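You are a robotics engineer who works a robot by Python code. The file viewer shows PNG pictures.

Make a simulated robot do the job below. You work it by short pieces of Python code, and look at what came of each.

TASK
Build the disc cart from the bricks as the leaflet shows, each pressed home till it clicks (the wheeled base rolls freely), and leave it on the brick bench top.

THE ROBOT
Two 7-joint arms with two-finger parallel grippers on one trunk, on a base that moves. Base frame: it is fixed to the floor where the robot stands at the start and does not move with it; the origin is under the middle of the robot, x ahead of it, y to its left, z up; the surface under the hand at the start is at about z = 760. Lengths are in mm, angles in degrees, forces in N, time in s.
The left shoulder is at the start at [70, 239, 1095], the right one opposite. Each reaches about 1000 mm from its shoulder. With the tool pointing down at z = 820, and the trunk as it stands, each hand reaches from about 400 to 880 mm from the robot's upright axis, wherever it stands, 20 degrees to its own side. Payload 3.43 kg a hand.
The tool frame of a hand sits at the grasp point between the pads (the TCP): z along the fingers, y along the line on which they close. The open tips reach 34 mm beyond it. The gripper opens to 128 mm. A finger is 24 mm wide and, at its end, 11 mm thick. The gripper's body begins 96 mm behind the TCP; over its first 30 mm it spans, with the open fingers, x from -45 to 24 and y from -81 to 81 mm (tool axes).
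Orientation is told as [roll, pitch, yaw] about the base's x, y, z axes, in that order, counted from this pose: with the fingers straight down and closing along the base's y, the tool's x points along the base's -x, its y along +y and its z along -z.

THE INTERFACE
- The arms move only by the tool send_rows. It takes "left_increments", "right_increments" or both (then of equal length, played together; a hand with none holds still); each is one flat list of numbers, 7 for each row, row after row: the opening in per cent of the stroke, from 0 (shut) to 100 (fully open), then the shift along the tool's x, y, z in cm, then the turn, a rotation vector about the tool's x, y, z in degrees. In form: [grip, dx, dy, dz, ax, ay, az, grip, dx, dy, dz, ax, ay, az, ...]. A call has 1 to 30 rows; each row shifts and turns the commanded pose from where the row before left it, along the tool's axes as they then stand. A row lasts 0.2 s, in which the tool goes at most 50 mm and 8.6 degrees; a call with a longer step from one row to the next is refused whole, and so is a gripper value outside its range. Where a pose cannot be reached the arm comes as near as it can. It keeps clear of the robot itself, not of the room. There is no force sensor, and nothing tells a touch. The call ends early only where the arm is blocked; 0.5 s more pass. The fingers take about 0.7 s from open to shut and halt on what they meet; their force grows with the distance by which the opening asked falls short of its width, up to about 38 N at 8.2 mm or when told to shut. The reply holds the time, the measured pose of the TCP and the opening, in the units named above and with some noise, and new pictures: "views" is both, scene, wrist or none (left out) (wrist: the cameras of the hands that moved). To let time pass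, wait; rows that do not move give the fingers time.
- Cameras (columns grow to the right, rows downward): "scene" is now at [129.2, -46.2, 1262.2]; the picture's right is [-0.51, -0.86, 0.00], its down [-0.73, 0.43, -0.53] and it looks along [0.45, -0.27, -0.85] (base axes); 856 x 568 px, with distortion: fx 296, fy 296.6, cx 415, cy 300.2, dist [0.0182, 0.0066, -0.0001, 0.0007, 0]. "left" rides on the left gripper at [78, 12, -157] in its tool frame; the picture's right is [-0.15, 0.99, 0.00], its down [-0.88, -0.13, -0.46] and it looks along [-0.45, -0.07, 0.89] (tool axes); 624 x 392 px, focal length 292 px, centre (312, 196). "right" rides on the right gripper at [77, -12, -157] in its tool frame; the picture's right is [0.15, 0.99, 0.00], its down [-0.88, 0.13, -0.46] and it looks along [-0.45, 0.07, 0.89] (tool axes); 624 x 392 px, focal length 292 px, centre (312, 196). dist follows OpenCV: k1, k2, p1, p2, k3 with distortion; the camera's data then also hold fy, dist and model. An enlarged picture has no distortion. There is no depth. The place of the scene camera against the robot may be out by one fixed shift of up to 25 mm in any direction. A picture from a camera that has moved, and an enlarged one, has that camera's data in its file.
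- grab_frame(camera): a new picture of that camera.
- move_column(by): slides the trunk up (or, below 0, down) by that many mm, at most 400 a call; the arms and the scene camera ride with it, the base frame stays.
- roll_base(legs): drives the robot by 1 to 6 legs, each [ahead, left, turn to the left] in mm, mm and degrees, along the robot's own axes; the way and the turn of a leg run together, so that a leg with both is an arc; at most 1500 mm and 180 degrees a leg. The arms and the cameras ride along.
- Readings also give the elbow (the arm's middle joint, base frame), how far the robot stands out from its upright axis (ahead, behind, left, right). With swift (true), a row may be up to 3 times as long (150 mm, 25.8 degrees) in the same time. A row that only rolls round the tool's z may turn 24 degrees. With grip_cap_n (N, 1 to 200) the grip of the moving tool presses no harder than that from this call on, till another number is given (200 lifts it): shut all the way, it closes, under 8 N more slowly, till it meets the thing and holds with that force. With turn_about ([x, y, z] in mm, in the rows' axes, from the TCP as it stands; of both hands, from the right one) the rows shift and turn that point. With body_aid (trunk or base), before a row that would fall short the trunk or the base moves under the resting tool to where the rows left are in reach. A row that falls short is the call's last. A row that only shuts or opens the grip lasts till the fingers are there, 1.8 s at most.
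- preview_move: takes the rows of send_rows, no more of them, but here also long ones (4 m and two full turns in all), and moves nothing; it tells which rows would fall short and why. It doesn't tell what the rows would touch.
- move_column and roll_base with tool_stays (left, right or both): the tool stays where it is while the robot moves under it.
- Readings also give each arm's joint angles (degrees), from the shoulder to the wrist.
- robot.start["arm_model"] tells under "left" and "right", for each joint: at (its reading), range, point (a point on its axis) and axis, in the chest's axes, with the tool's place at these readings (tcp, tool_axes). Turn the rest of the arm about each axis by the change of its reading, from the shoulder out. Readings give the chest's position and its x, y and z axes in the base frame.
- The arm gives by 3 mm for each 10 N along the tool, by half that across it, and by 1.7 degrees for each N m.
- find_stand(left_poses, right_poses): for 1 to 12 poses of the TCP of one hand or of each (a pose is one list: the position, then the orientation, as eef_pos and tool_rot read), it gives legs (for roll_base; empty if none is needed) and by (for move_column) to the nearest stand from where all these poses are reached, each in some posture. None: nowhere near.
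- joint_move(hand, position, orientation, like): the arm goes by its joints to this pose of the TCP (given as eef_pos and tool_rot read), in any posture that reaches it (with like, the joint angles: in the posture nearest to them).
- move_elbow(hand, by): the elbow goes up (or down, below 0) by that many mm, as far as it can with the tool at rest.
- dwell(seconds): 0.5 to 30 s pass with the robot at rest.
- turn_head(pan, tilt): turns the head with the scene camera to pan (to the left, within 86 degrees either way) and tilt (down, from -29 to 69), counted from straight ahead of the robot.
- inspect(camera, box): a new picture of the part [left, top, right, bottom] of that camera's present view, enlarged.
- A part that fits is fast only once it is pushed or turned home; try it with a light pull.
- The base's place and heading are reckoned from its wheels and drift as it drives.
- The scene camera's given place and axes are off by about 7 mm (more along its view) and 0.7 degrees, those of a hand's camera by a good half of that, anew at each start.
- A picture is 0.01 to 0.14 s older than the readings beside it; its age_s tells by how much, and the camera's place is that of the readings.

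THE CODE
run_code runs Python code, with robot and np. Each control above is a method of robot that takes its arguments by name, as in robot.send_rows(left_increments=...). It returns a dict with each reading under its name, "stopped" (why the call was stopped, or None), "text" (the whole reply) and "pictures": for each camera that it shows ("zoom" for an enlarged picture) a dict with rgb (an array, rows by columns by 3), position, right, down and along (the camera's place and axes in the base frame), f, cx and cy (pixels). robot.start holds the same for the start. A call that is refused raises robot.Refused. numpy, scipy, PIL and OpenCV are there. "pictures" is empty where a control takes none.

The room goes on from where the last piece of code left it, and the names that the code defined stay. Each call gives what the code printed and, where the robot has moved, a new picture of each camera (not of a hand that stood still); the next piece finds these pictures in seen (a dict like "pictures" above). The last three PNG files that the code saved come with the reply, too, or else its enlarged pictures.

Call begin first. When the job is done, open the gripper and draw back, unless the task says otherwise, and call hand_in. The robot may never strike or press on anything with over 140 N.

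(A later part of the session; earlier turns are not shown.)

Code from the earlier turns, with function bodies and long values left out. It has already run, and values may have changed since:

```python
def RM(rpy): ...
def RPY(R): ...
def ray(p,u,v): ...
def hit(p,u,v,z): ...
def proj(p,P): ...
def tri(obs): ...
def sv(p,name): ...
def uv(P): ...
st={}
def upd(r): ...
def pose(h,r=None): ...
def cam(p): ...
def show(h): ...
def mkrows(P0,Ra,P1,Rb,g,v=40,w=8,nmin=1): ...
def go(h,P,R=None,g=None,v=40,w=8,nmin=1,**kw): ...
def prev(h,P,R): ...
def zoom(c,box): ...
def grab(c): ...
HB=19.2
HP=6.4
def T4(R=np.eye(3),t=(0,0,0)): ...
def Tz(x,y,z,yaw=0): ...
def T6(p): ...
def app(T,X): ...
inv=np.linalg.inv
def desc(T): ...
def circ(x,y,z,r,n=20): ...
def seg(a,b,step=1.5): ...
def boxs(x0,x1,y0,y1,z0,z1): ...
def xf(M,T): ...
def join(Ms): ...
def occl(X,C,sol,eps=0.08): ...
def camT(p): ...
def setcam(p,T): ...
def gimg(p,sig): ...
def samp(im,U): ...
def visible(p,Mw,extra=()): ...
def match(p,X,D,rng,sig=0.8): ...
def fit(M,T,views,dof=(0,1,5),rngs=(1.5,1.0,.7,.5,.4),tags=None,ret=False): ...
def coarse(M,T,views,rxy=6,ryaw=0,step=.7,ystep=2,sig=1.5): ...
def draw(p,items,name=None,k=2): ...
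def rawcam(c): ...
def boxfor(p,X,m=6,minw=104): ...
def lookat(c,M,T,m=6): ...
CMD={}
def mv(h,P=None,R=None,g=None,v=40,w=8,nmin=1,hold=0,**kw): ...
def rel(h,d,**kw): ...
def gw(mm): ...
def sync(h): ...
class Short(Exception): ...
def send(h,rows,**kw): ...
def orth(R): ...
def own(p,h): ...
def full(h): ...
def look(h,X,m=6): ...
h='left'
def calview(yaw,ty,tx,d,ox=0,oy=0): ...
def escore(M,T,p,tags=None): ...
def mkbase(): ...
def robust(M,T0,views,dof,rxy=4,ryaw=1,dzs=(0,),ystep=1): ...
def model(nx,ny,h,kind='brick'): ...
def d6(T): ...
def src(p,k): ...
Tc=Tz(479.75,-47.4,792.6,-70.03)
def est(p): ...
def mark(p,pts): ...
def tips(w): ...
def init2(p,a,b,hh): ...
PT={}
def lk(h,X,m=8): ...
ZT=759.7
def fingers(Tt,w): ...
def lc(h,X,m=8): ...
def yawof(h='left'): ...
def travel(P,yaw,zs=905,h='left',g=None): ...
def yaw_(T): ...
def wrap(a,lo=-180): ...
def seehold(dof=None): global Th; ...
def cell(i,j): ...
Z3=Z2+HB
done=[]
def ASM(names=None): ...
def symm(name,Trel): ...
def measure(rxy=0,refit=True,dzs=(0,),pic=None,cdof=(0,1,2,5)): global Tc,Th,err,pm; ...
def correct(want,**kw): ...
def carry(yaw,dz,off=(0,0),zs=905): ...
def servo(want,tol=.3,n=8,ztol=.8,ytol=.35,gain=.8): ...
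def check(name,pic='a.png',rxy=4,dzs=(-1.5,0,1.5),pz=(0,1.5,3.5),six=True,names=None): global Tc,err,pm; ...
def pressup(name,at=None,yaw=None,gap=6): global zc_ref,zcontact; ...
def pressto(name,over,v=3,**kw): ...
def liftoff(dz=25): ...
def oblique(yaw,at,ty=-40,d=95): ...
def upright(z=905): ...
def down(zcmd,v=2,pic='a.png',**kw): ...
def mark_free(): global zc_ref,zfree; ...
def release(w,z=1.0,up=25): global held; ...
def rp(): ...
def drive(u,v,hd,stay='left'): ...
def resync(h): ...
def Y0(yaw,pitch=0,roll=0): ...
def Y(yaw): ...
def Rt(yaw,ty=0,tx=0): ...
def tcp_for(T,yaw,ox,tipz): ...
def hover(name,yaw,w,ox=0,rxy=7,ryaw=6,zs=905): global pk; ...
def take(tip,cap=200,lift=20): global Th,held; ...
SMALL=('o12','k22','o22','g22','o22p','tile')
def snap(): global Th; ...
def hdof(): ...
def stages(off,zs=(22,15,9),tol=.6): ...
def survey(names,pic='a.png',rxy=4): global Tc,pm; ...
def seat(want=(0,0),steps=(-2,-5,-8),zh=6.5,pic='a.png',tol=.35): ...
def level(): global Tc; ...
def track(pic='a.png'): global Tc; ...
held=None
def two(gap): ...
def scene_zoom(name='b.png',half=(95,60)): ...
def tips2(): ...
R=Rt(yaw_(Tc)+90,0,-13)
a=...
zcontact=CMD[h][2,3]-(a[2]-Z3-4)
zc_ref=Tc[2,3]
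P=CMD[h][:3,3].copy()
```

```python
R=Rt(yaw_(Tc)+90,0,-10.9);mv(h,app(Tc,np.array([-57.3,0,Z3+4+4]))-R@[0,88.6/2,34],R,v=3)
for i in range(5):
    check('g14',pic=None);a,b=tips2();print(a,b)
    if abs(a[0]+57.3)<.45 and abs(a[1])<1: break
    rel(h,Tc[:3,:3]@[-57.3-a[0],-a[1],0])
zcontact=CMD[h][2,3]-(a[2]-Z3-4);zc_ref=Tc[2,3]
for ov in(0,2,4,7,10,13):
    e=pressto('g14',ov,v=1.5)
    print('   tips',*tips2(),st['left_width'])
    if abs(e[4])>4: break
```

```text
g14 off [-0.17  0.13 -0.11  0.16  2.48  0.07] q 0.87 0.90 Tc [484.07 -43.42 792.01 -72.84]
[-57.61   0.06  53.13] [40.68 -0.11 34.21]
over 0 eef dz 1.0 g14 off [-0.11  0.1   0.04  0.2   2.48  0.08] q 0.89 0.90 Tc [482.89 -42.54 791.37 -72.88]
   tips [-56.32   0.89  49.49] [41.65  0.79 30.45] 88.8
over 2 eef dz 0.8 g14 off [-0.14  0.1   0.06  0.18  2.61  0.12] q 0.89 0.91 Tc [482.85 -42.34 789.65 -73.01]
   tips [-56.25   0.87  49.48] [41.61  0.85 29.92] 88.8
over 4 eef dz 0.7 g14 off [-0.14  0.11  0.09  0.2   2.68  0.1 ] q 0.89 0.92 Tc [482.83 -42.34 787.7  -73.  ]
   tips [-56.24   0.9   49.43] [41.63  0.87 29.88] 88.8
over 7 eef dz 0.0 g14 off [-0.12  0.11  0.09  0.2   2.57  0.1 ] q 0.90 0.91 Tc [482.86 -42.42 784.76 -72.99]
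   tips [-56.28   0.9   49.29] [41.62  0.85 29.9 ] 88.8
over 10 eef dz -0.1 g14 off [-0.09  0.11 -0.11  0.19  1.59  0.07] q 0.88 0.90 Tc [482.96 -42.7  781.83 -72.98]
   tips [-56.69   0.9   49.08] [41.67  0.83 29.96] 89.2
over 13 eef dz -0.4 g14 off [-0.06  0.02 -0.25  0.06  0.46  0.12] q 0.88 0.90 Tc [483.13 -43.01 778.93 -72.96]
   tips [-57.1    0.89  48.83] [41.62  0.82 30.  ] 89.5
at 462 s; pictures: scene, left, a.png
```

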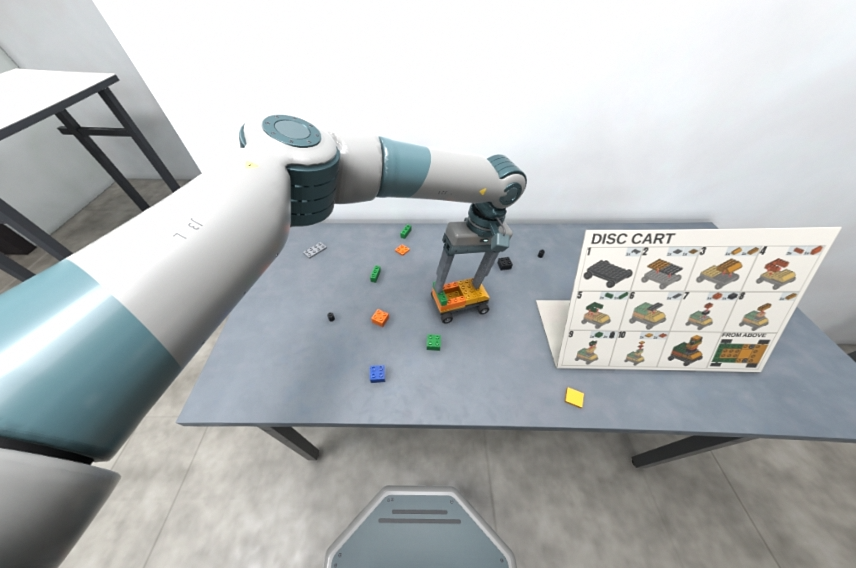

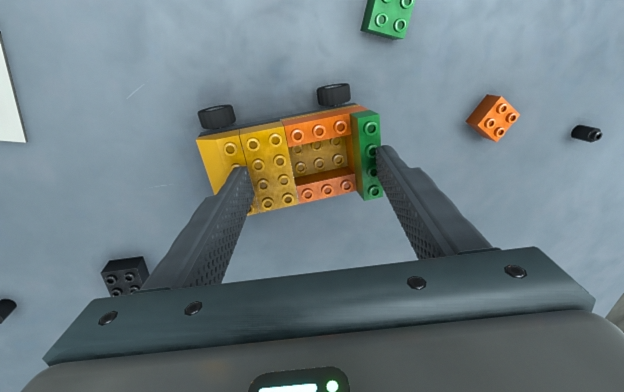

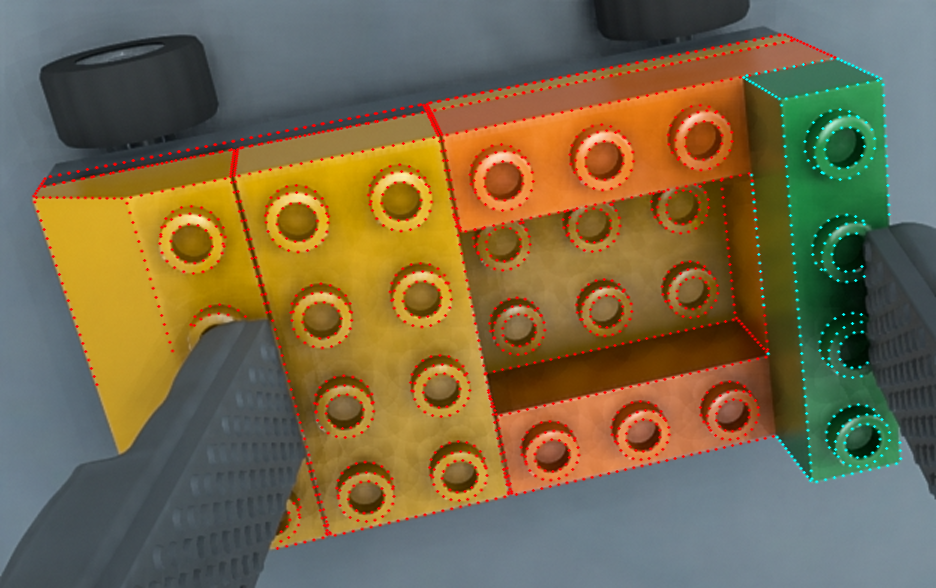

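```python
for ov in(16,19):
    e=pressto('g14',ov,v=1.5);print('   tips',*tips2(),st['left_width'])
liftoff(20);check('g14',pic=None);done.append('g14')
oblique(55,[-20,0,25],ty=-38,d=105)
survey(['g14','o12','o14b','o14a'])
```

```text
over 16 eef dz -0.4 g14 off [ 0.18 -0.17 -0.09 -0.22 -0.19  0.21] q 0.89 0.89 Tc [483.19 -43.04 776.02 -72.96]
   tips [-57.34   0.88  48.77] [41.77  0.84 29.87] 89.9
over 19 eef dz 0.5 g14 off [-0.09  0.11 -0.41  0.04  0.16  0.04] q 0.89 0.91 Tc [483.13 -43.14 773.01 -73.03]
   tips [-57.38   0.95  48.69] [41.77  0.83 29.96] 89.9
g14 off [ 0.09 -0.04 -0.25 -0.1  -0.12  0.13] q 0.91 0.93 Tc [483.63 -43.26 793.07 -72.93]
cart [484.3  -42.92 793.41  -0.01  -0.11 -72.91] 0.67
   g14 dz -0.01 q 0.70
   o12 dz 0.12 q 0.97
   o14b dz 0.06 q 0.79
   o14a dz -0.05 q 0.63
at 469 s; pictures: scene, left, a.png
```

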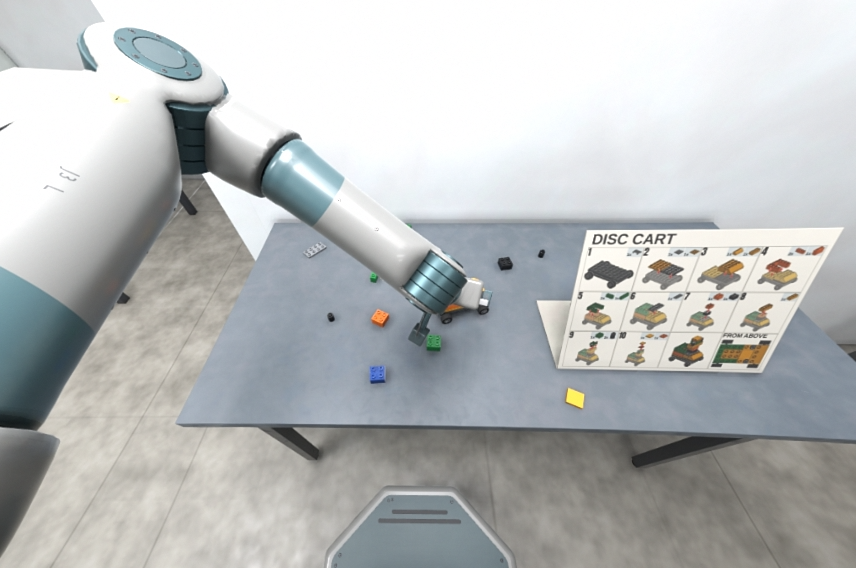

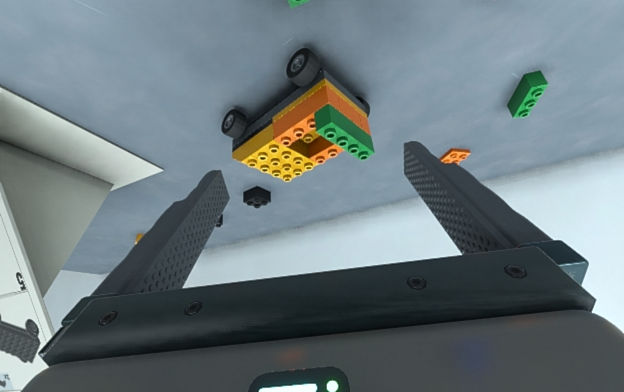

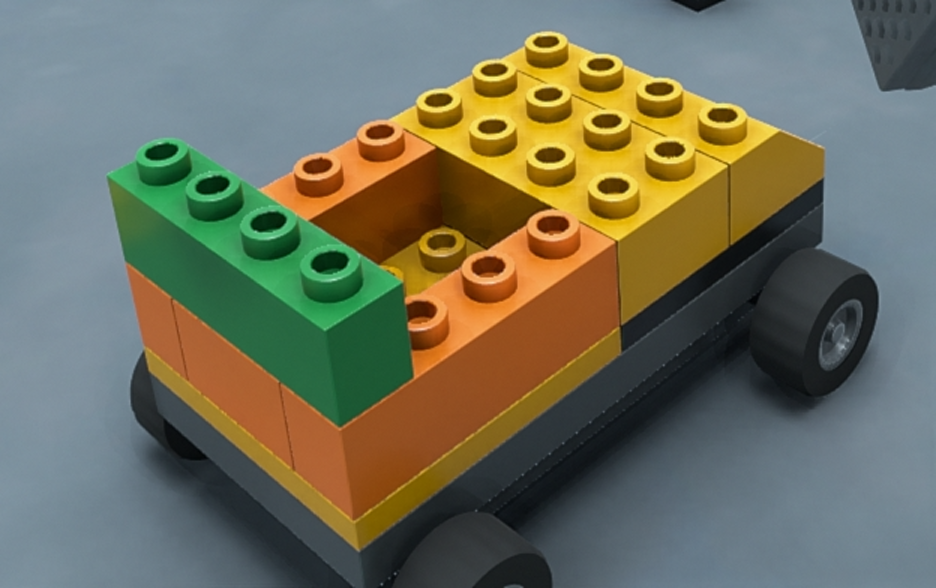

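```python
upright(950);travel([560,100,960],20,zs=960,g=100)
drive(-30,20,-10)
travel([650,170,960],20,zs=960,g=100)
f4=lc(h,np.array([[600,-700,760],[900,200,760],[200,0,760.]]));sv(np.zeros((4,4,3)),'a.png')
```

```text
['robot x, y, heading: [-23.8, 28.4, -29.7]', 'stands out: [621.0, 299.0, 541.0, 690.0]'] [-32.08  18.55  -9.7 ]
at 480 s; pictures: scene, right, left
```

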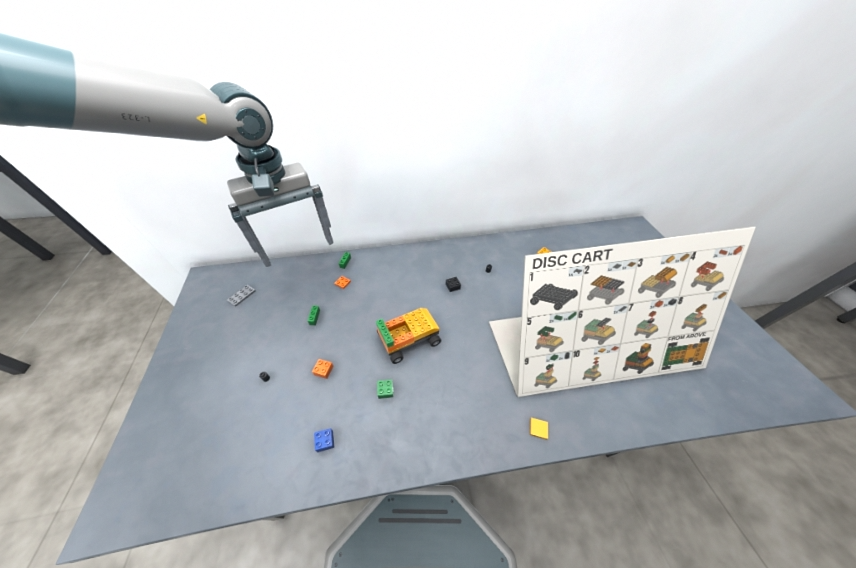

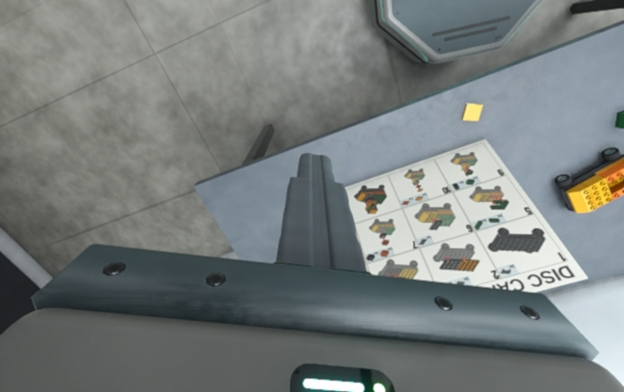

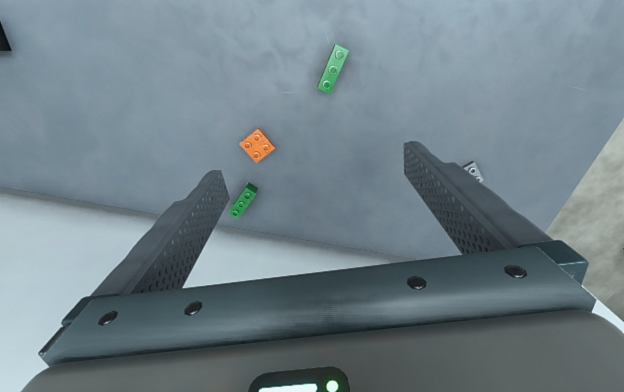

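```python
PT['g13b']=init2(f4,(340,54),(327,85),HB+4)
PT['g13a']=init2(f4,(248,196),(235,213),HB+4)
PT['o22p']=init2(f4,(253,141.5),(261,151),HP+3)
for k in('g13b','g13a','o22p'): print(k,desc(PT[k])[[0,1,5]])
hover('g13b',-8,32,zs=920)
p=take(5)
Tc[2,3]=792.5
carry(180,32,off=(3,0),zs=920)
measure(rxy=12,dzs=(-2,0,2),pic='a.png')
```

```text
g13b [588.16 179.63 -11.26]
g13a [771.53  99.28 -26.33]
o22p [693.02 108.29  47.79]
far [585.94 180.4  -11.58] 0.82
near [585.15 179.46 760.67 -11.62] 0.88 free z [584.92 179.52 761.38 -11.73] 0.91
width 15.1 14.4
expected [  0.   0.  39. 180.   0. 180.] 
held [  0.38   0.13  40.01 180.     0.   179.84] 0.88 
6dof [   0.25    0.21   40.08 -179.74    0.25  179.75] 0.87
err [ 1.94  2.86 33.2   0.34] q 0.70 0.71 Tc [481.83 -44.45 790.6  -73.14] Th [  0.09   0.01  40.71 179.8 ]
at 496 s; pictures: scene, left, a.png
```

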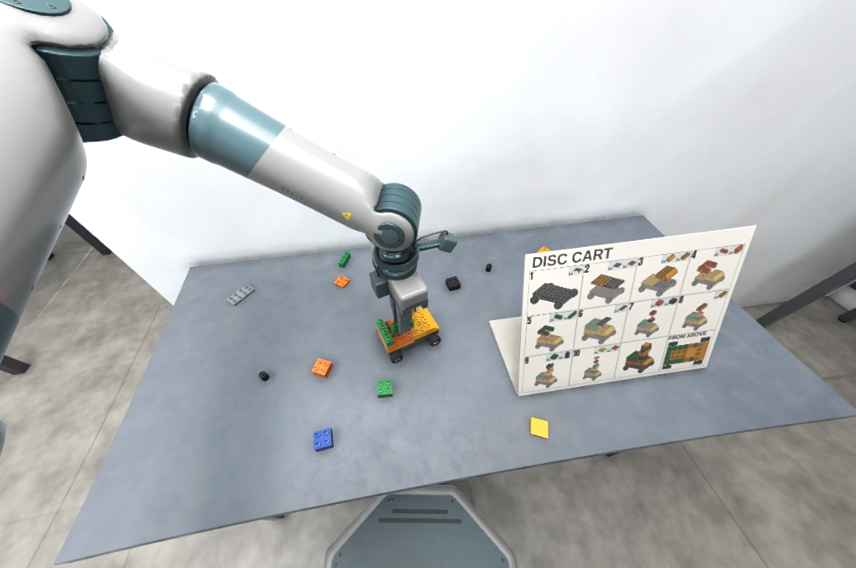

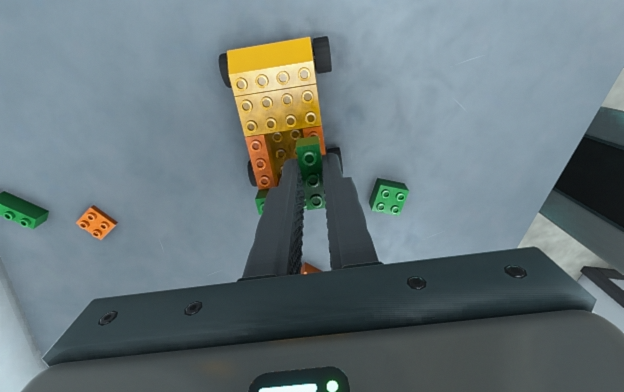

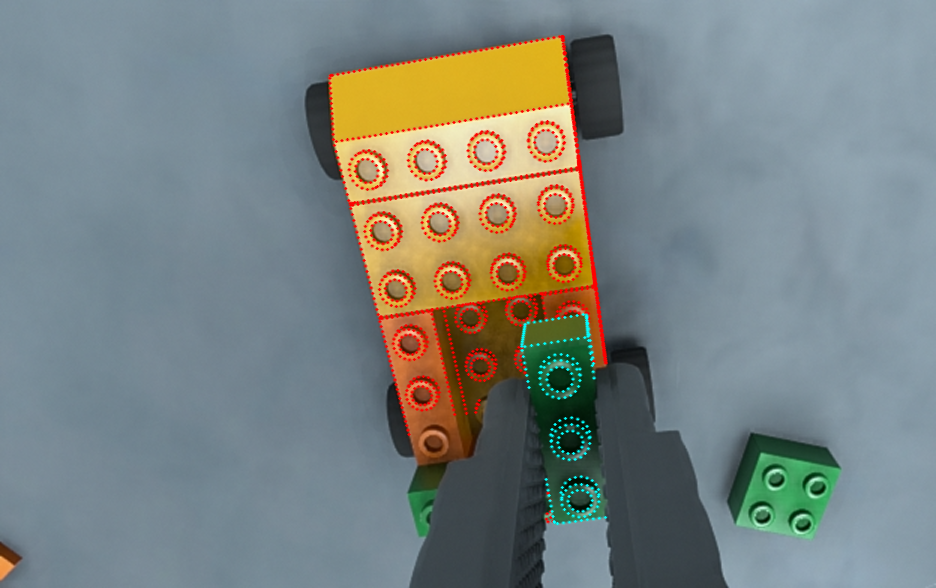

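```python
QUIET=False
stages((2.2,0),zs=(24,11),tol=.9)
print(seat(want=(.2,0),steps=(-1.5,-4,-7)));level()
```

```text
err [ 2.03 -0.5  24.54  0.38] q 0.69 0.71 Tc [482.26 -44.59 790.64 -73.07] Th [  0.29   0.09  40.13 179.68]
err [ 1.95  0.24 24.32 -0.05] q 0.71 0.69 Tc [482.01 -44.93 790.5  -73.09] Th [  0.31   0.07  40.05 179.74]
err [ 1.93 -2.01 10.58  0.03] q 0.70 0.67 Tc [484.   -44.37 790.77 -73.06] Th [  0.24   0.1   40.2  179.53]
err [ 2.17  0.83 10.65  0.02] q 0.72 0.64 Tc [483.25 -44.68 791.25 -73.02] Th [  0.3    0.09  40.07 179.6 ]
err [ 0.79  0.26  7.52 -0.23] q 0.69 0.70 Tc [482.92 -44.2  790.13 -72.95] Th [  0.29   0.04  40.17 179.79]
err [ 0.64 -0.03  5.36 -0.12] q 0.70 0.71 Tc [482.87 -43.73 791.23 -72.93] Th [  0.17   0.03  40.42 179.65]
err [ 0.61 -0.08  6.66 -0.07] q 0.70 0.69 Tc [482.84 -43.51 791.04 -72.97] Th [  0.25   0.06  40.22 179.64]
err [ 0.56 -0.08  6.77 -0.14] q 0.70 0.71 Tc [482.85 -43.2  790.82 -72.94] Th [  0.26   0.04  40.21 179.68]
err [-0.27  0.47  5.98 -0.12] q 0.71 0.70 Tc [482.53 -43.88 791.4  -72.96] Th [  0.26   0.04  40.19 179.68]
err [-0.07 -0.83  6.04  0.01] q 0.71 0.69 Tc [483.44 -43.66 791.64 -72.98] Th [  0.21   0.02  40.32 179.57]
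cmd 4.2 err [-0.11 -0.97  5.74 -0.  ] q 0.71 0.70 Tc [483.84 -43.78 790.31   0.33  -0.19 -73.02] Th [  0.2   -0.01  40.33 179.62]
cmd 2.6 err [ 0.17 -1.33  4.22  0.02] q 0.69 0.70 Tc [484.17 -43.18 790.01   0.5   -0.07 -73.02] Th [  0.07   0.    40.58 179.6 ]
CHECK
False
at 503 s; pictures: scene, left, a.png
```

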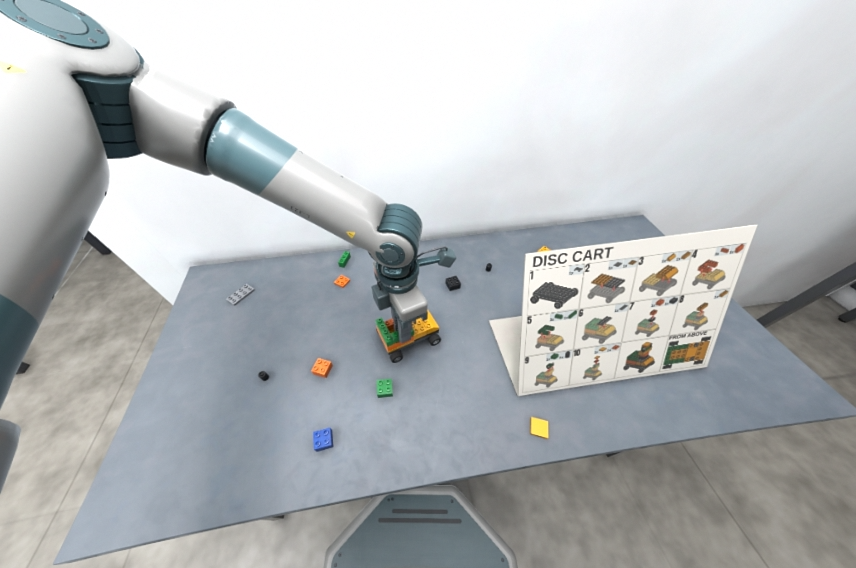

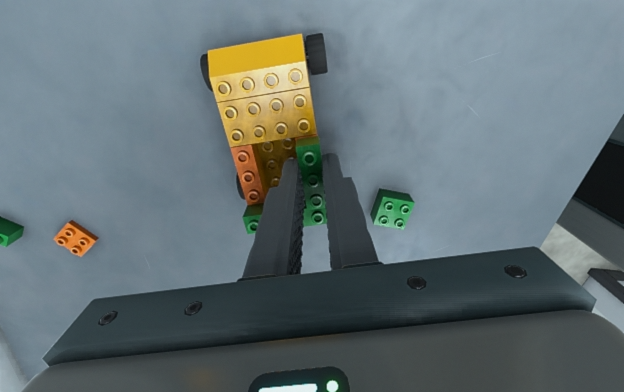

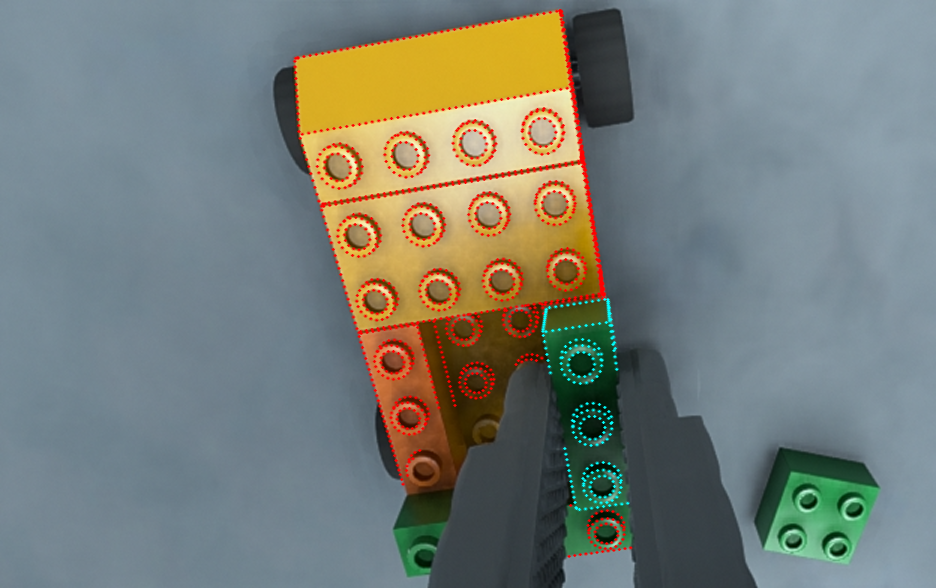

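```python
def approach(want=(0,0),n=14,tol=.55):
    """step down while correcting sideways; go below the stud tops only when aligned"""
    global zfree,zc_ref
    for i in range(n):
        e=err[:2]-want;good=max(abs(e))<tol and abs(err[3])<.6
        if good and err[2]<5.9:
            mark_free();P=CMD[h][:3,3]-Tc[:3,:3]@[*(.4*e),0];mv(h,P+[0,0,2.8-err[2]],v=3);Tc[2,3]-=.5;measure(dzs=(0,-1,1))
            if max(abs(err[:2]))<.75: return True
            print('off, lifting')
        zt=5.3 if good or err[2]<6.5 else max(5.3,err[2]-3)
        if abs(err[3])<.3: err[3]=0
        e=err[:2]-want;correct([*(err[:2]-.75*e),zt]);measure()
    return False
def seat(want=(0,0),steps=(-2,-5,-8),pic='a.png'):
    if not approach(want): print('NOT ALIGNED');return False
    for zc in (1,)+tuple(steps):
        down(zc,pic=pic,cdof=range(6));t=max(abs(desc(Tc)[3:5]));level()
        if max(abs(err[:2]))>.9 or t>1.5: print('CHECK');return False
    return err[2]<1.2
print(seat(want=(.2,0),steps=(-1.5,-4,-7)))
```

```text
err [ 0.15 -1.05  4.01 -0.08] q 0.72 0.68 Tc [484.59 -43.13 791.14 -73.03] Th [  0.13  -0.04  40.49 179.61]
err [ 1.05  1.01  5.41 -0.07] q 0.73 0.68 Tc [483.12 -42.83 791.28 -73.  ] Th [  0.28   0.03  40.23 179.67]
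err [-0.24  0.52  5.92 -0.24] q 0.71 0.73 Tc [483.07 -43.53 790.77 -72.97] Th [  0.3    0.03  40.12 179.81]
err [ 0.27  0.03  5.26 -0.28] q 0.70 0.74 Tc [483.1  -43.22 790.69 -72.96] Th [  0.27   0.01  40.24 179.83]
err [-0.04  0.09  2.97 -0.28] q 0.70 0.74 Tc [483.12 -43.41 790.3  -72.87] Th [  0.14   0.01  40.47 179.75]
cmd 1.0 err [ 0.02  0.08  2.9  -0.19] q 0.70 0.72 Tc [483.36 -43.39 788.77   0.39  -0.11 -73.04] Th [  0.13  -0.01  40.47 179.72]
cmd -1.5 err [-0.01  0.11  0.06 -0.29] q 0.70 0.65 Tc [483.34 -43.41 789.02   0.37  -0.09 -73.01] Th [  0.13  -0.04  40.56 179.79]
cmd -4.0 err [ 0.13  0.04  0.26 -0.22] q 0.70 0.68 Tc [483.27 -43.6  786.6    0.21  -0.16 -73.03] Th [  0.25   0.01  40.24 179.75]
cmd -7.0 err [ 0.24 -0.    0.49 -0.28] q 0.68 0.65 Tc [483.39 -43.67 783.63   0.36  -0.13 -73.13] Th [  0.37   0.04  40.02 179.81]
True
at 508 s; pictures: scene, left, a.png
```

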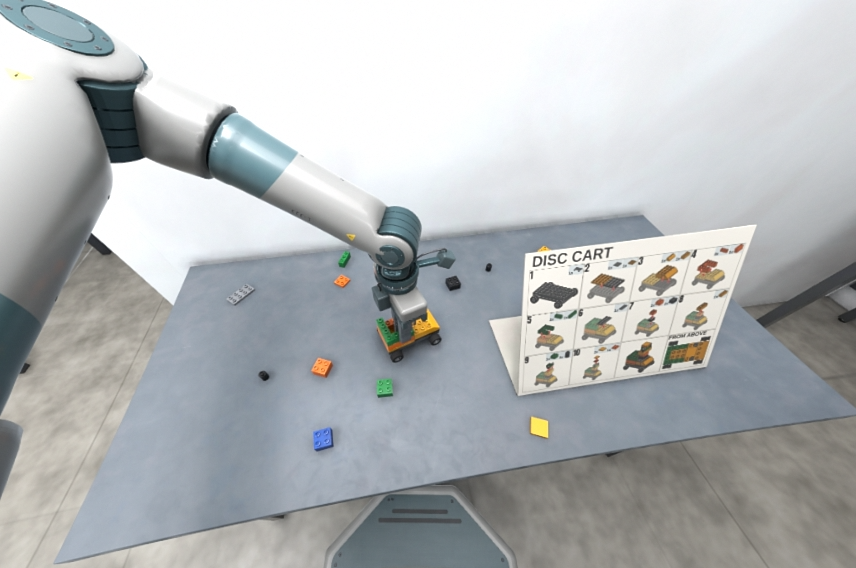

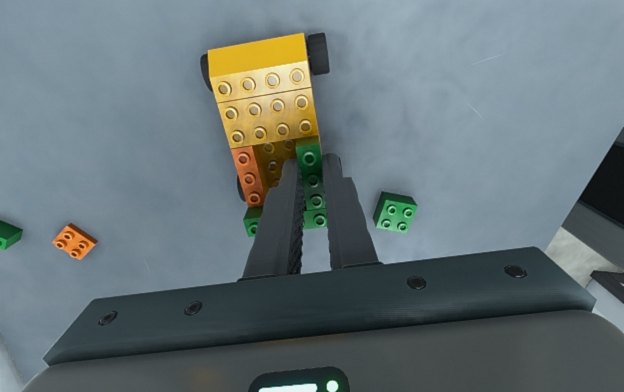

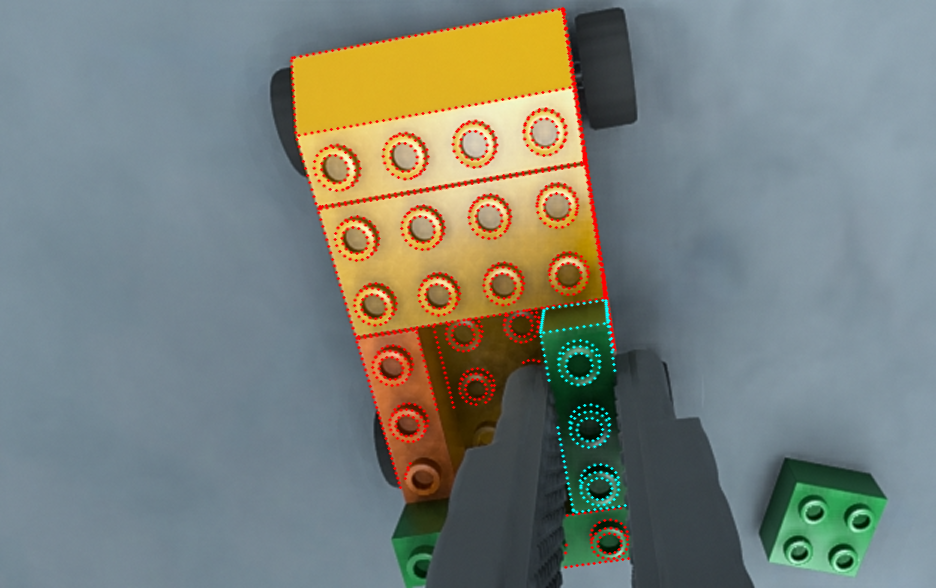

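```python
release(25,z=0,up=40);check('g13b',pic=None,six=False);done.append('g13b')
travel([640,100,920],-10,zs=920)
TILT=-22
mv(h,[660,120,920],Y(-20))
print(prev(h,tcp_for(PT['g13a'],-26,0,ZT+7),Y(-26)))
hover('g13a',-26,32,zs=900);show(h)
```

```text
g13b off [ 0.31 -0.02  0.96  0.    0.   -0.37] q 0.68 0.61 Tc [484.54 -42.91 789.12 -72.71]
every row is in reach
far [769.74 101.83 -24.77] 0.84
near [770.12 100.49 758.9  -24.63] 0.89 free z [770.91 100.09 757.85 -24.63] 0.93
left P [756.42 106.43 823.8 ] rpy [  0.1 -21.8 -24.9] w 32.6 q [89.9, 32.4, -118.2, 80.8, -101.8, 44.5, -137.7] elb [ 487.37  379.58 1199.7 ]
at 522 s; pictures: scene, left, a.png
```

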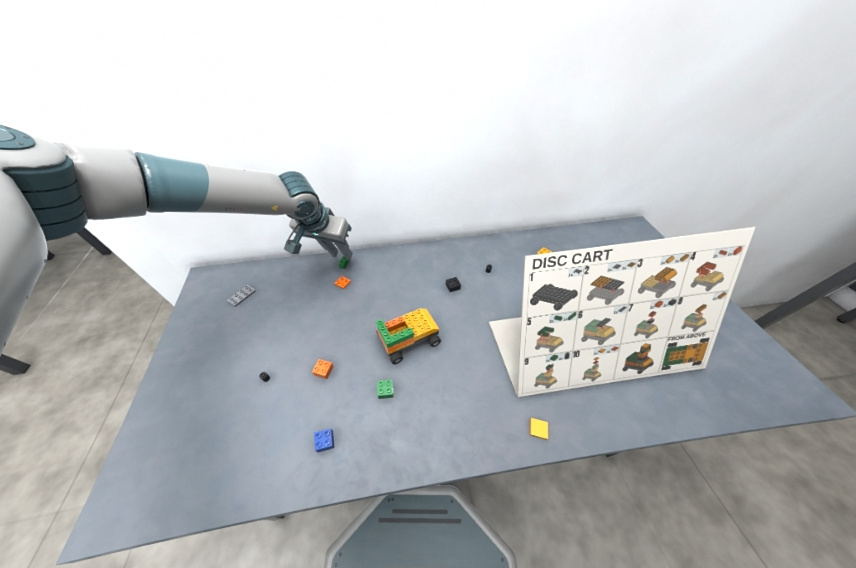

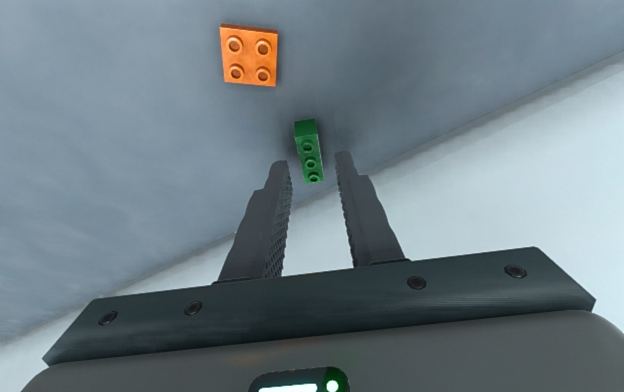

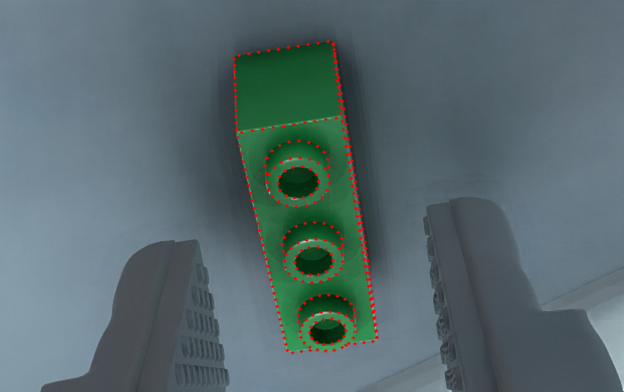

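```python
p=take(7.5)
travel([640,100,900],0,zs=900)
Tc[2,3]=791.5
carry(180,32,off=(3,0),zs=920);show(h)
measure(rxy=7,dzs=(-2,0,2),pic='a.png')
```

```text
width 15.2 14.6
expected [   2.81    0.     40.95 -180.    -22.   -180.  ] 
held [   2.37    0.17   39.38 -179.81  -22.    179.49] 0.9 
6dof [   2.51    0.24   39.18 -179.62  -22.18  179.5 ] 0.9
left P [505.26 -27.45 887.  ] rpy [ -0.2 -22.  107.4] w 14.6 q [89.9, 10.2, -107.2, 92.0, -83.9, 93.6, 18.4] elb [ 503.03  212.88 1206.9 ]
err [ 1.81  3.2  30.88  0.38] q 0.57 0.54 Tc [481.73 -44.17 791.56 -72.8 ] Th [  2.04   0.1   40.65 179.72]
at 535 s; pictures: scene, left, a.png
```

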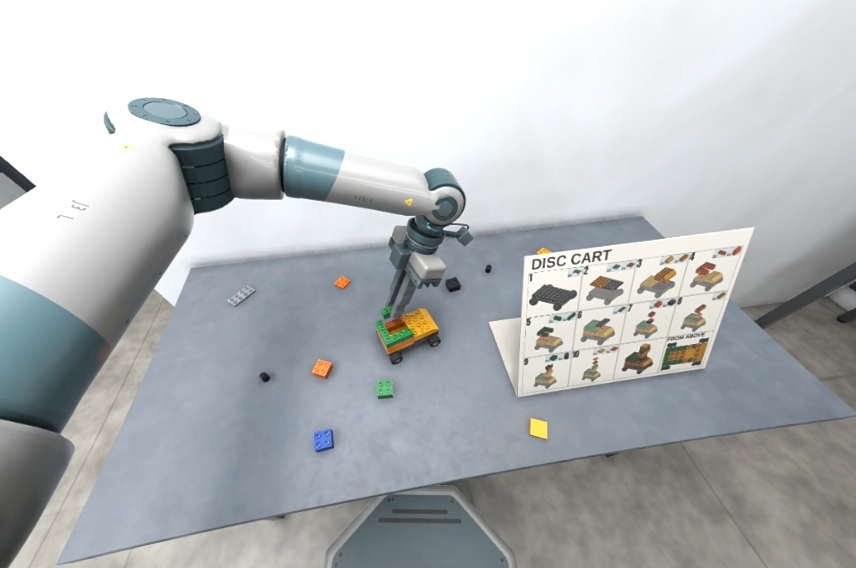

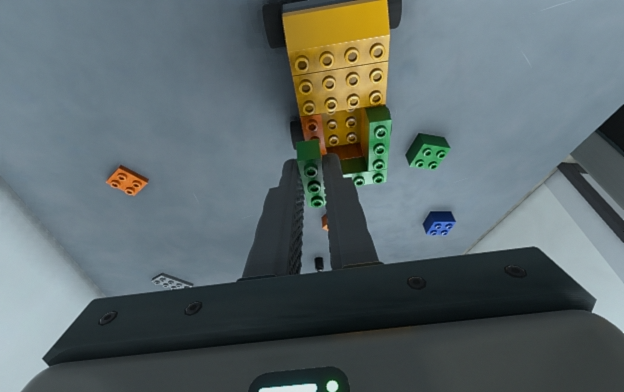

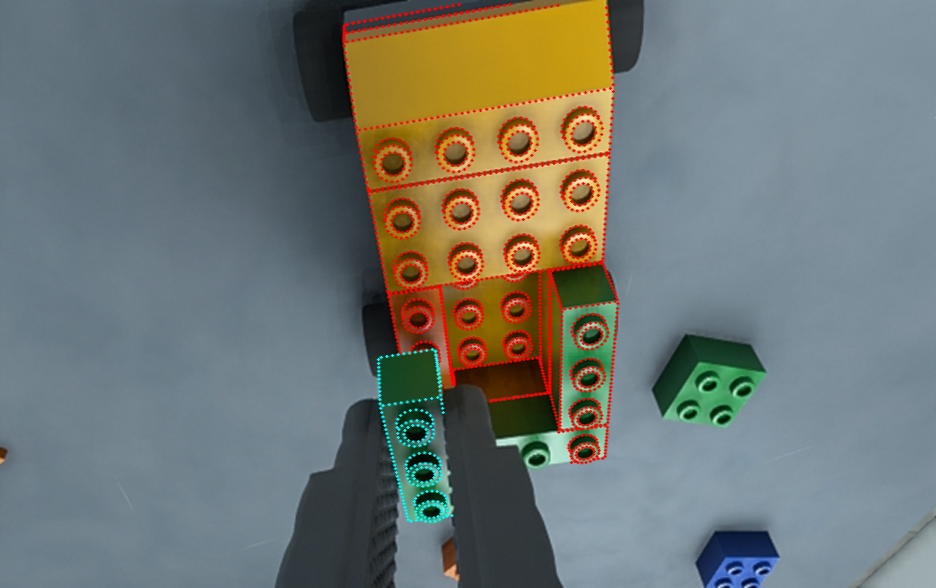

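```python
seehold()
def hdof(): return (0,1) if held[0]=='r' or held in SMALL else (0,1,5)
measure()
stages((2.2,0),zs=(24,11),tol=.9)
print(seat(want=(.2,0),steps=(-1.5,-4,-6.5)))
```

```text
expected [   2.04    0.1    40.65 -179.9   -22.    179.72] 
held [   2.42    0.09   39.64 -179.92  -22.    179.79] 0.86 
6dof [  2.72   0.06  39.18 179.89 -22.37 179.83] 0.9
err [ 2.64  3.19 31.66  0.19] q 0.62 0.57 Tc [481.73 -44.23 791.58 -72.78] Th [  2.56   0.14  39.58 179.91]
err [ 2.48 -0.13 24.69  0.42] q 0.62 0.57 Tc [481.76 -43.89 790.9  -72.78] Th [  2.53   0.15  39.59 179.65]
err [ 1.82 -1.18 24.58  0.13] q 0.63 0.57 Tc [482.83 -44.   790.45 -72.82] Th [   2.53    0.19   39.59 -179.99]
err [ 1.07  0.28 23.74  0.14] q 0.62 0.56 Tc [482.71 -45.13 790.83 -72.8 ] Th [  2.51   0.13  39.6  179.69]
err [ 1.78 -0.12 24.08 -0.12] q 0.60 0.58 Tc [483.08 -45.13 790.75 -72.66] Th [  2.5    0.1   39.6  179.68]
err [ 2.32 -1.76 10.88  0.08] q 0.66 0.59 Tc [484.64 -44.54 790.87 -72.72] Th [  2.55   0.17  39.59 179.54]
err [ 3.13  0.12 11.85  0.01] q 0.63 0.59 Tc [484.04 -43.78 789.99 -72.7 ] Th [  2.54   0.05  39.59 179.58]
err [ 3.05  0.49 10.44 -0.26] q 0.64 0.63 Tc [483.34 -43.29 790.72 -72.7 ] Th [  2.53   0.11  39.59 179.87]
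err [ 0.82  0.53  7.19 -0.52] q 0.62 0.57 Tc [482.97 -43.54 790.97 -72.7 ] Th [   2.56    0.13   39.58 -179.84]
err [-0.05 -0.46  5.26  0.66] q 0.64 0.60 Tc [483.57 -43.69 791.01 -72.77] Th [  2.51   0.06  39.6  179.47]
err [1.14 0.07 5.22 0.19] q 0.62 0.60 Tc [483.1  -42.78 791.09 -72.78] Th [  2.51   0.08  39.6  179.41]
err [-0.04 -0.34  5.39  0.17] q 0.63 0.60 Tc [483.57 -43.13 791.   -72.78] Th [  2.5    0.09  39.6  179.43]
err [ 0.3  -0.13  3.53  0.02] q 0.62 0.57 Tc [483.44 -42.86 790.26 -72.87] Th [  2.5    0.04  39.6  179.58]
cmd 1.0 err [ 0.27 -0.15  3.19  0.08] q 0.62 0.57 Tc [483.53 -42.91 788.8    0.13  -0.12 -72.91] Th [  2.5    0.03  39.61 179.56]
cmd -1.5 err [ 0.22 -0.07  0.98  0.17] q 0.66 0.55 Tc [483.48 -42.9  788.46   0.3   -0.1  -72.81] Th [  2.46   0.03  39.62 179.51]
cmd -4.0 err [ 0.22 -0.04  0.34  0.11] q 0.64 0.58 Tc [483.27 -42.84 786.61   0.17   0.   -72.98] Th [  2.46   0.02  39.62 179.58]
cmd -6.5 err [ 0.25 -0.05  0.25  0.06] q 0.65 0.53 Tc [483.6  -42.94 784.12   0.31  -0.05 -72.91] Th [  2.49  -0.    39.61 179.65]
True
at 546 s; pictures: scene, left, a.png
```

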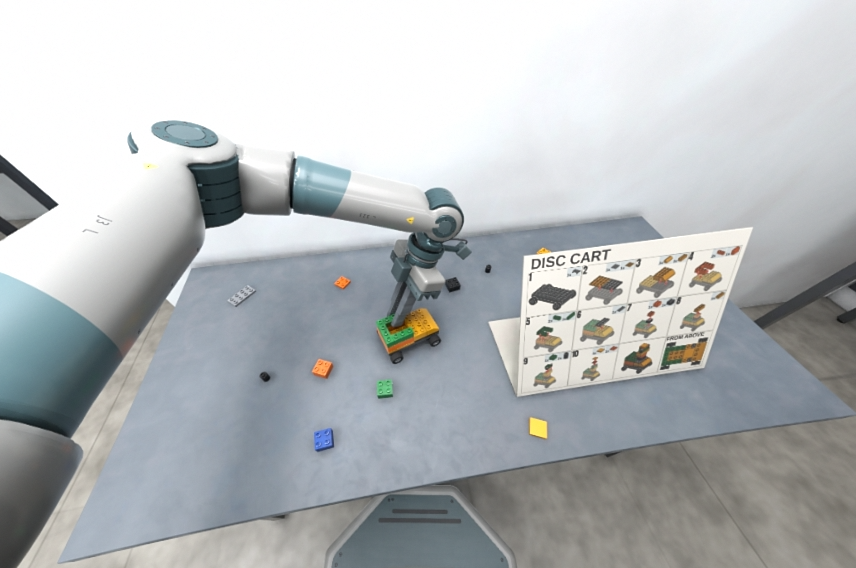

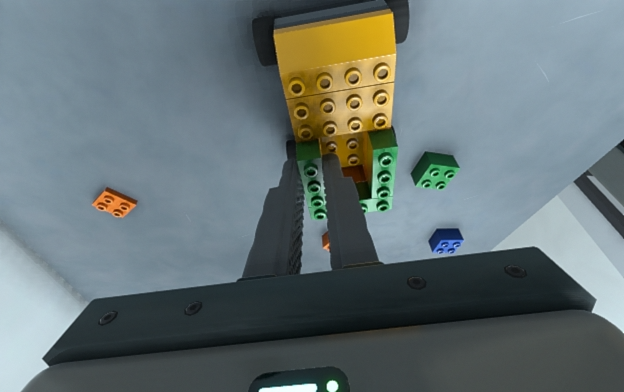

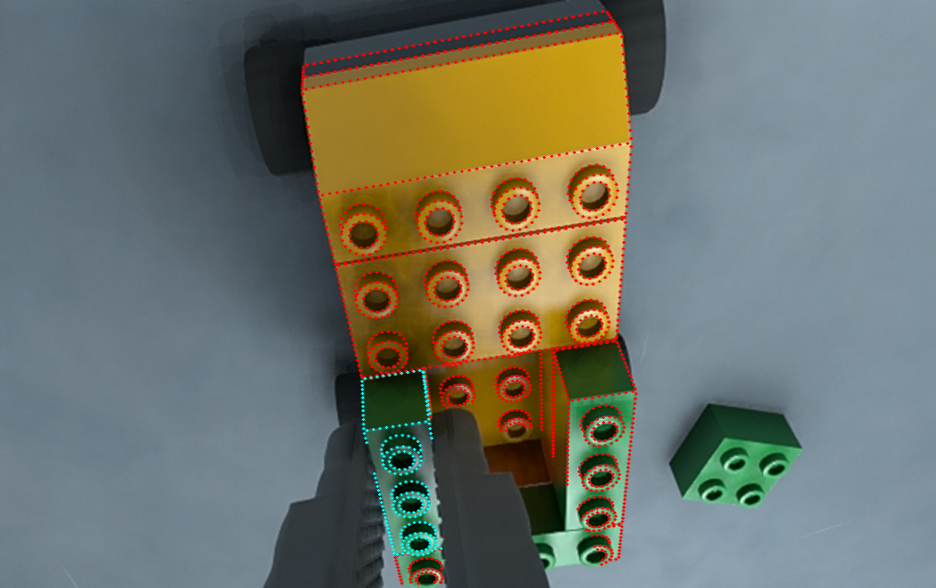

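```python
release(25,z=0,up=45);done.append('g13a');mv(h,g=100,hold=3)
survey(['g13a','g13b','g14','y24a','slope'],pic=None)
TILT=0;upright(930)
PT['gr24']=Tz(688,376,ZT,134.6)
hover('gr24',45,78,zs=930)
p=take(1.2)
Tc[2,3]=791.5
carry(180,32,off=(3,0),zs=920)
measure(rxy=7,dzs=(-2,0,2),pic='a.png')
```

```text
cart [482.93 -43.04 791.25   0.18   0.05 -72.99] 0.59
   g13a dz -0.02 q 0.59
   g13b dz -0.06 q 0.55
   g14 dz -0.06 q 0.46
   y24a dz 0.05 q 0.79
   slope dz -0.17 q 0.76
far [690.14 374.74 137.02] 0.93
near [689.87 377.61 758.88 136.98] 0.98 free z [690.03 377.76 758.3  136.96] 0.99
width 63.0 62.8
expected [  0.    0.   35.2 180.    0.   90. ] 
held [   0.75    0.05   35.23 -180.      0.     90.13] 0.94 
6dof [   0.82    0.05   35.19 -179.66   -0.07   90.15] 0.94
err [ 3.57 -0.36 32.   -0.3 ] q 0.67 0.77 Tc [482.89 -42.52 791.5  -72.72] Th [ 0.76  0.06 35.23 90.12]
at 572 s; pictures: scene, left, a.png
```

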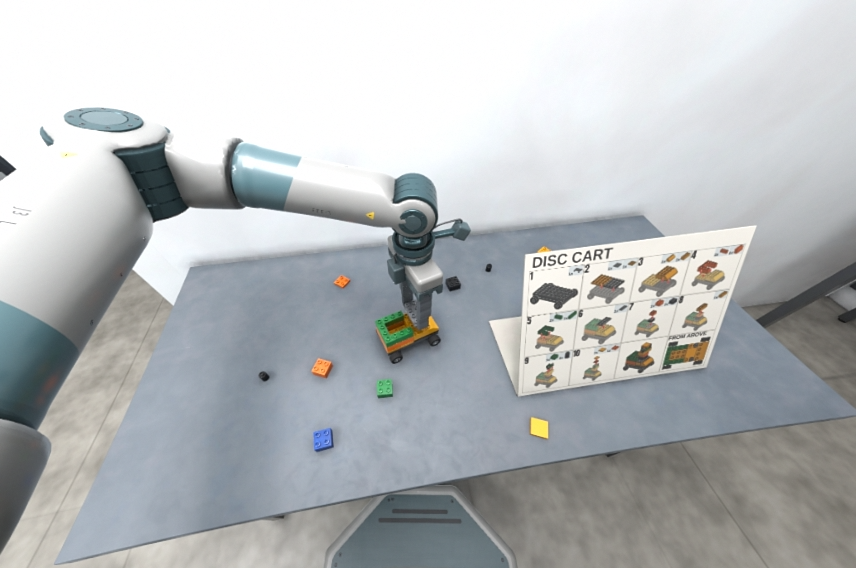

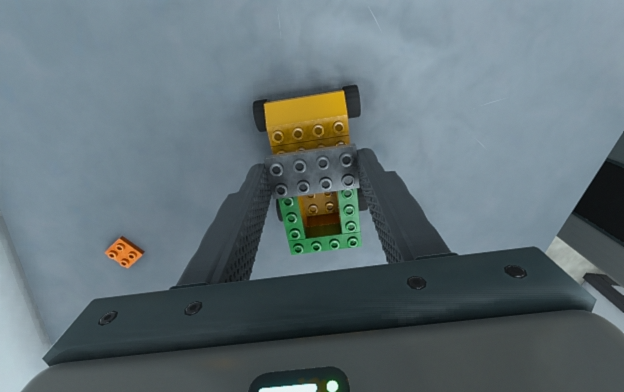

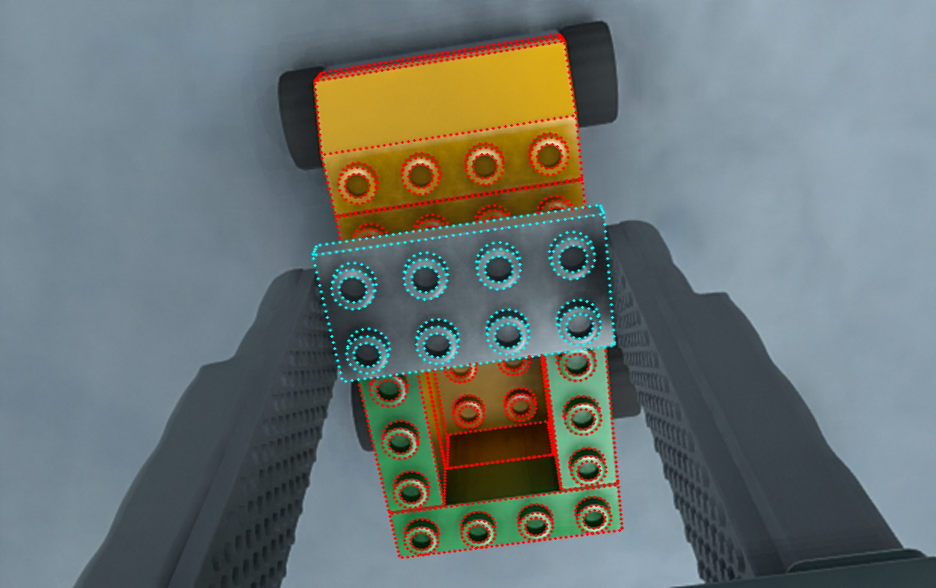

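```python
def hdof(): return (0,1) if held[0]=='r' or held in SMALL else (0,1,2,5) if held in('gr24','y24b') else (0,1,5)
stages((2.2,0),zs=(24,11),tol=1.0)
print(seat(want=(.2,0),steps=(-4,-8,-12)))
```

```text
err [ 1.46  0.23 24.65  0.2 ] q 0.70 0.80 Tc [482.89 -43.27 790.97 -72.72] Th [ 0.8   0.05 35.11 90.13]
err [ 0.92  0.33 11.07  0.18] q 0.71 0.79 Tc [482.97 -44.67 790.92 -72.8 ] Th [ 0.83  0.08 35.08 90.12]
err [ 2.89  0.24 10.9   0.19] q 0.70 0.76 Tc [482.53 -43.78 791.08 -72.81] Th [ 0.85  0.07 35.04 90.12]
err [ 1.31 -0.21  8.06  0.18] q 0.69 0.79 Tc [482.65 -43.31 790.89 -72.71] Th [ 0.81  0.06 35.07 90.12]
err [-0.15 -0.67  5.11  0.23] q 0.71 0.79 Tc [483.41 -43.72 791.04 -72.73] Th [ 0.8   0.08 35.12 90.1 ]
err [-0.27 -0.69  4.96  0.21] q 0.71 0.79 Tc [484.04 -43.93 791.42 -72.81] Th [ 0.81  0.08 35.07 90.1 ]
err [ 1.3  -0.21  4.25  0.21] q 0.68 0.77 Tc [483.71 -42.74 792.43 -72.81] Th [ 0.8   0.07 35.11 90.1 ]
err [ 1.33 -0.3   5.26  0.19] q 0.71 0.76 Tc [483.73 -41.99 792.7  -72.82] Th [ 0.94  0.08 34.88 90.12]
err [-0.4   0.51  5.4   0.23] q 0.72 0.77 Tc [483.36 -42.85 792.3  -72.72] Th [ 0.76  0.08 35.18 90.09]
err [0.11 0.15 5.53 0.23] q 0.70 0.78 Tc [483.36 -42.81 792.1  -72.83] Th [ 0.78  0.07 35.15 90.1 ]
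err [-0.1  -0.01  3.34  0.06] q 0.70 0.79 Tc [483.5  -43.02 791.51 -72.63] Th [ 0.78  0.05 35.2  90.07]
cmd 1.0 err [-0.1  -0.01  3.33  0.06] q 0.71 0.80 Tc [483.47 -43.01 789.71   0.03   0.03 -72.63] Th [ 0.77  0.09 35.22 90.07]
cmd -4.0 err [-0.09 -0.03  2.83  0.06] q 0.71 0.78 Tc [483.66 -42.87 785.27   0.17   0.19 -72.72] Th [ 0.78  0.1  35.2  90.06]
cmd -8.0 err [-0.11 -0.03  2.27  0.07] q 0.72 0.77 Tc [483.52 -43.17 781.75  -0.13   0.06 -72.62] Th [ 0.76  0.09 35.26 90.06]
cmd -12.0 err [ 0.05 -0.04  0.1   0.06] q 0.70 0.81 Tc [483.52 -43.19 780.21   0.01   0.04 -72.61] Th [ 0.93  0.11 34.96 90.05]
True
at 582 s; pictures: scene, left, a.png
```

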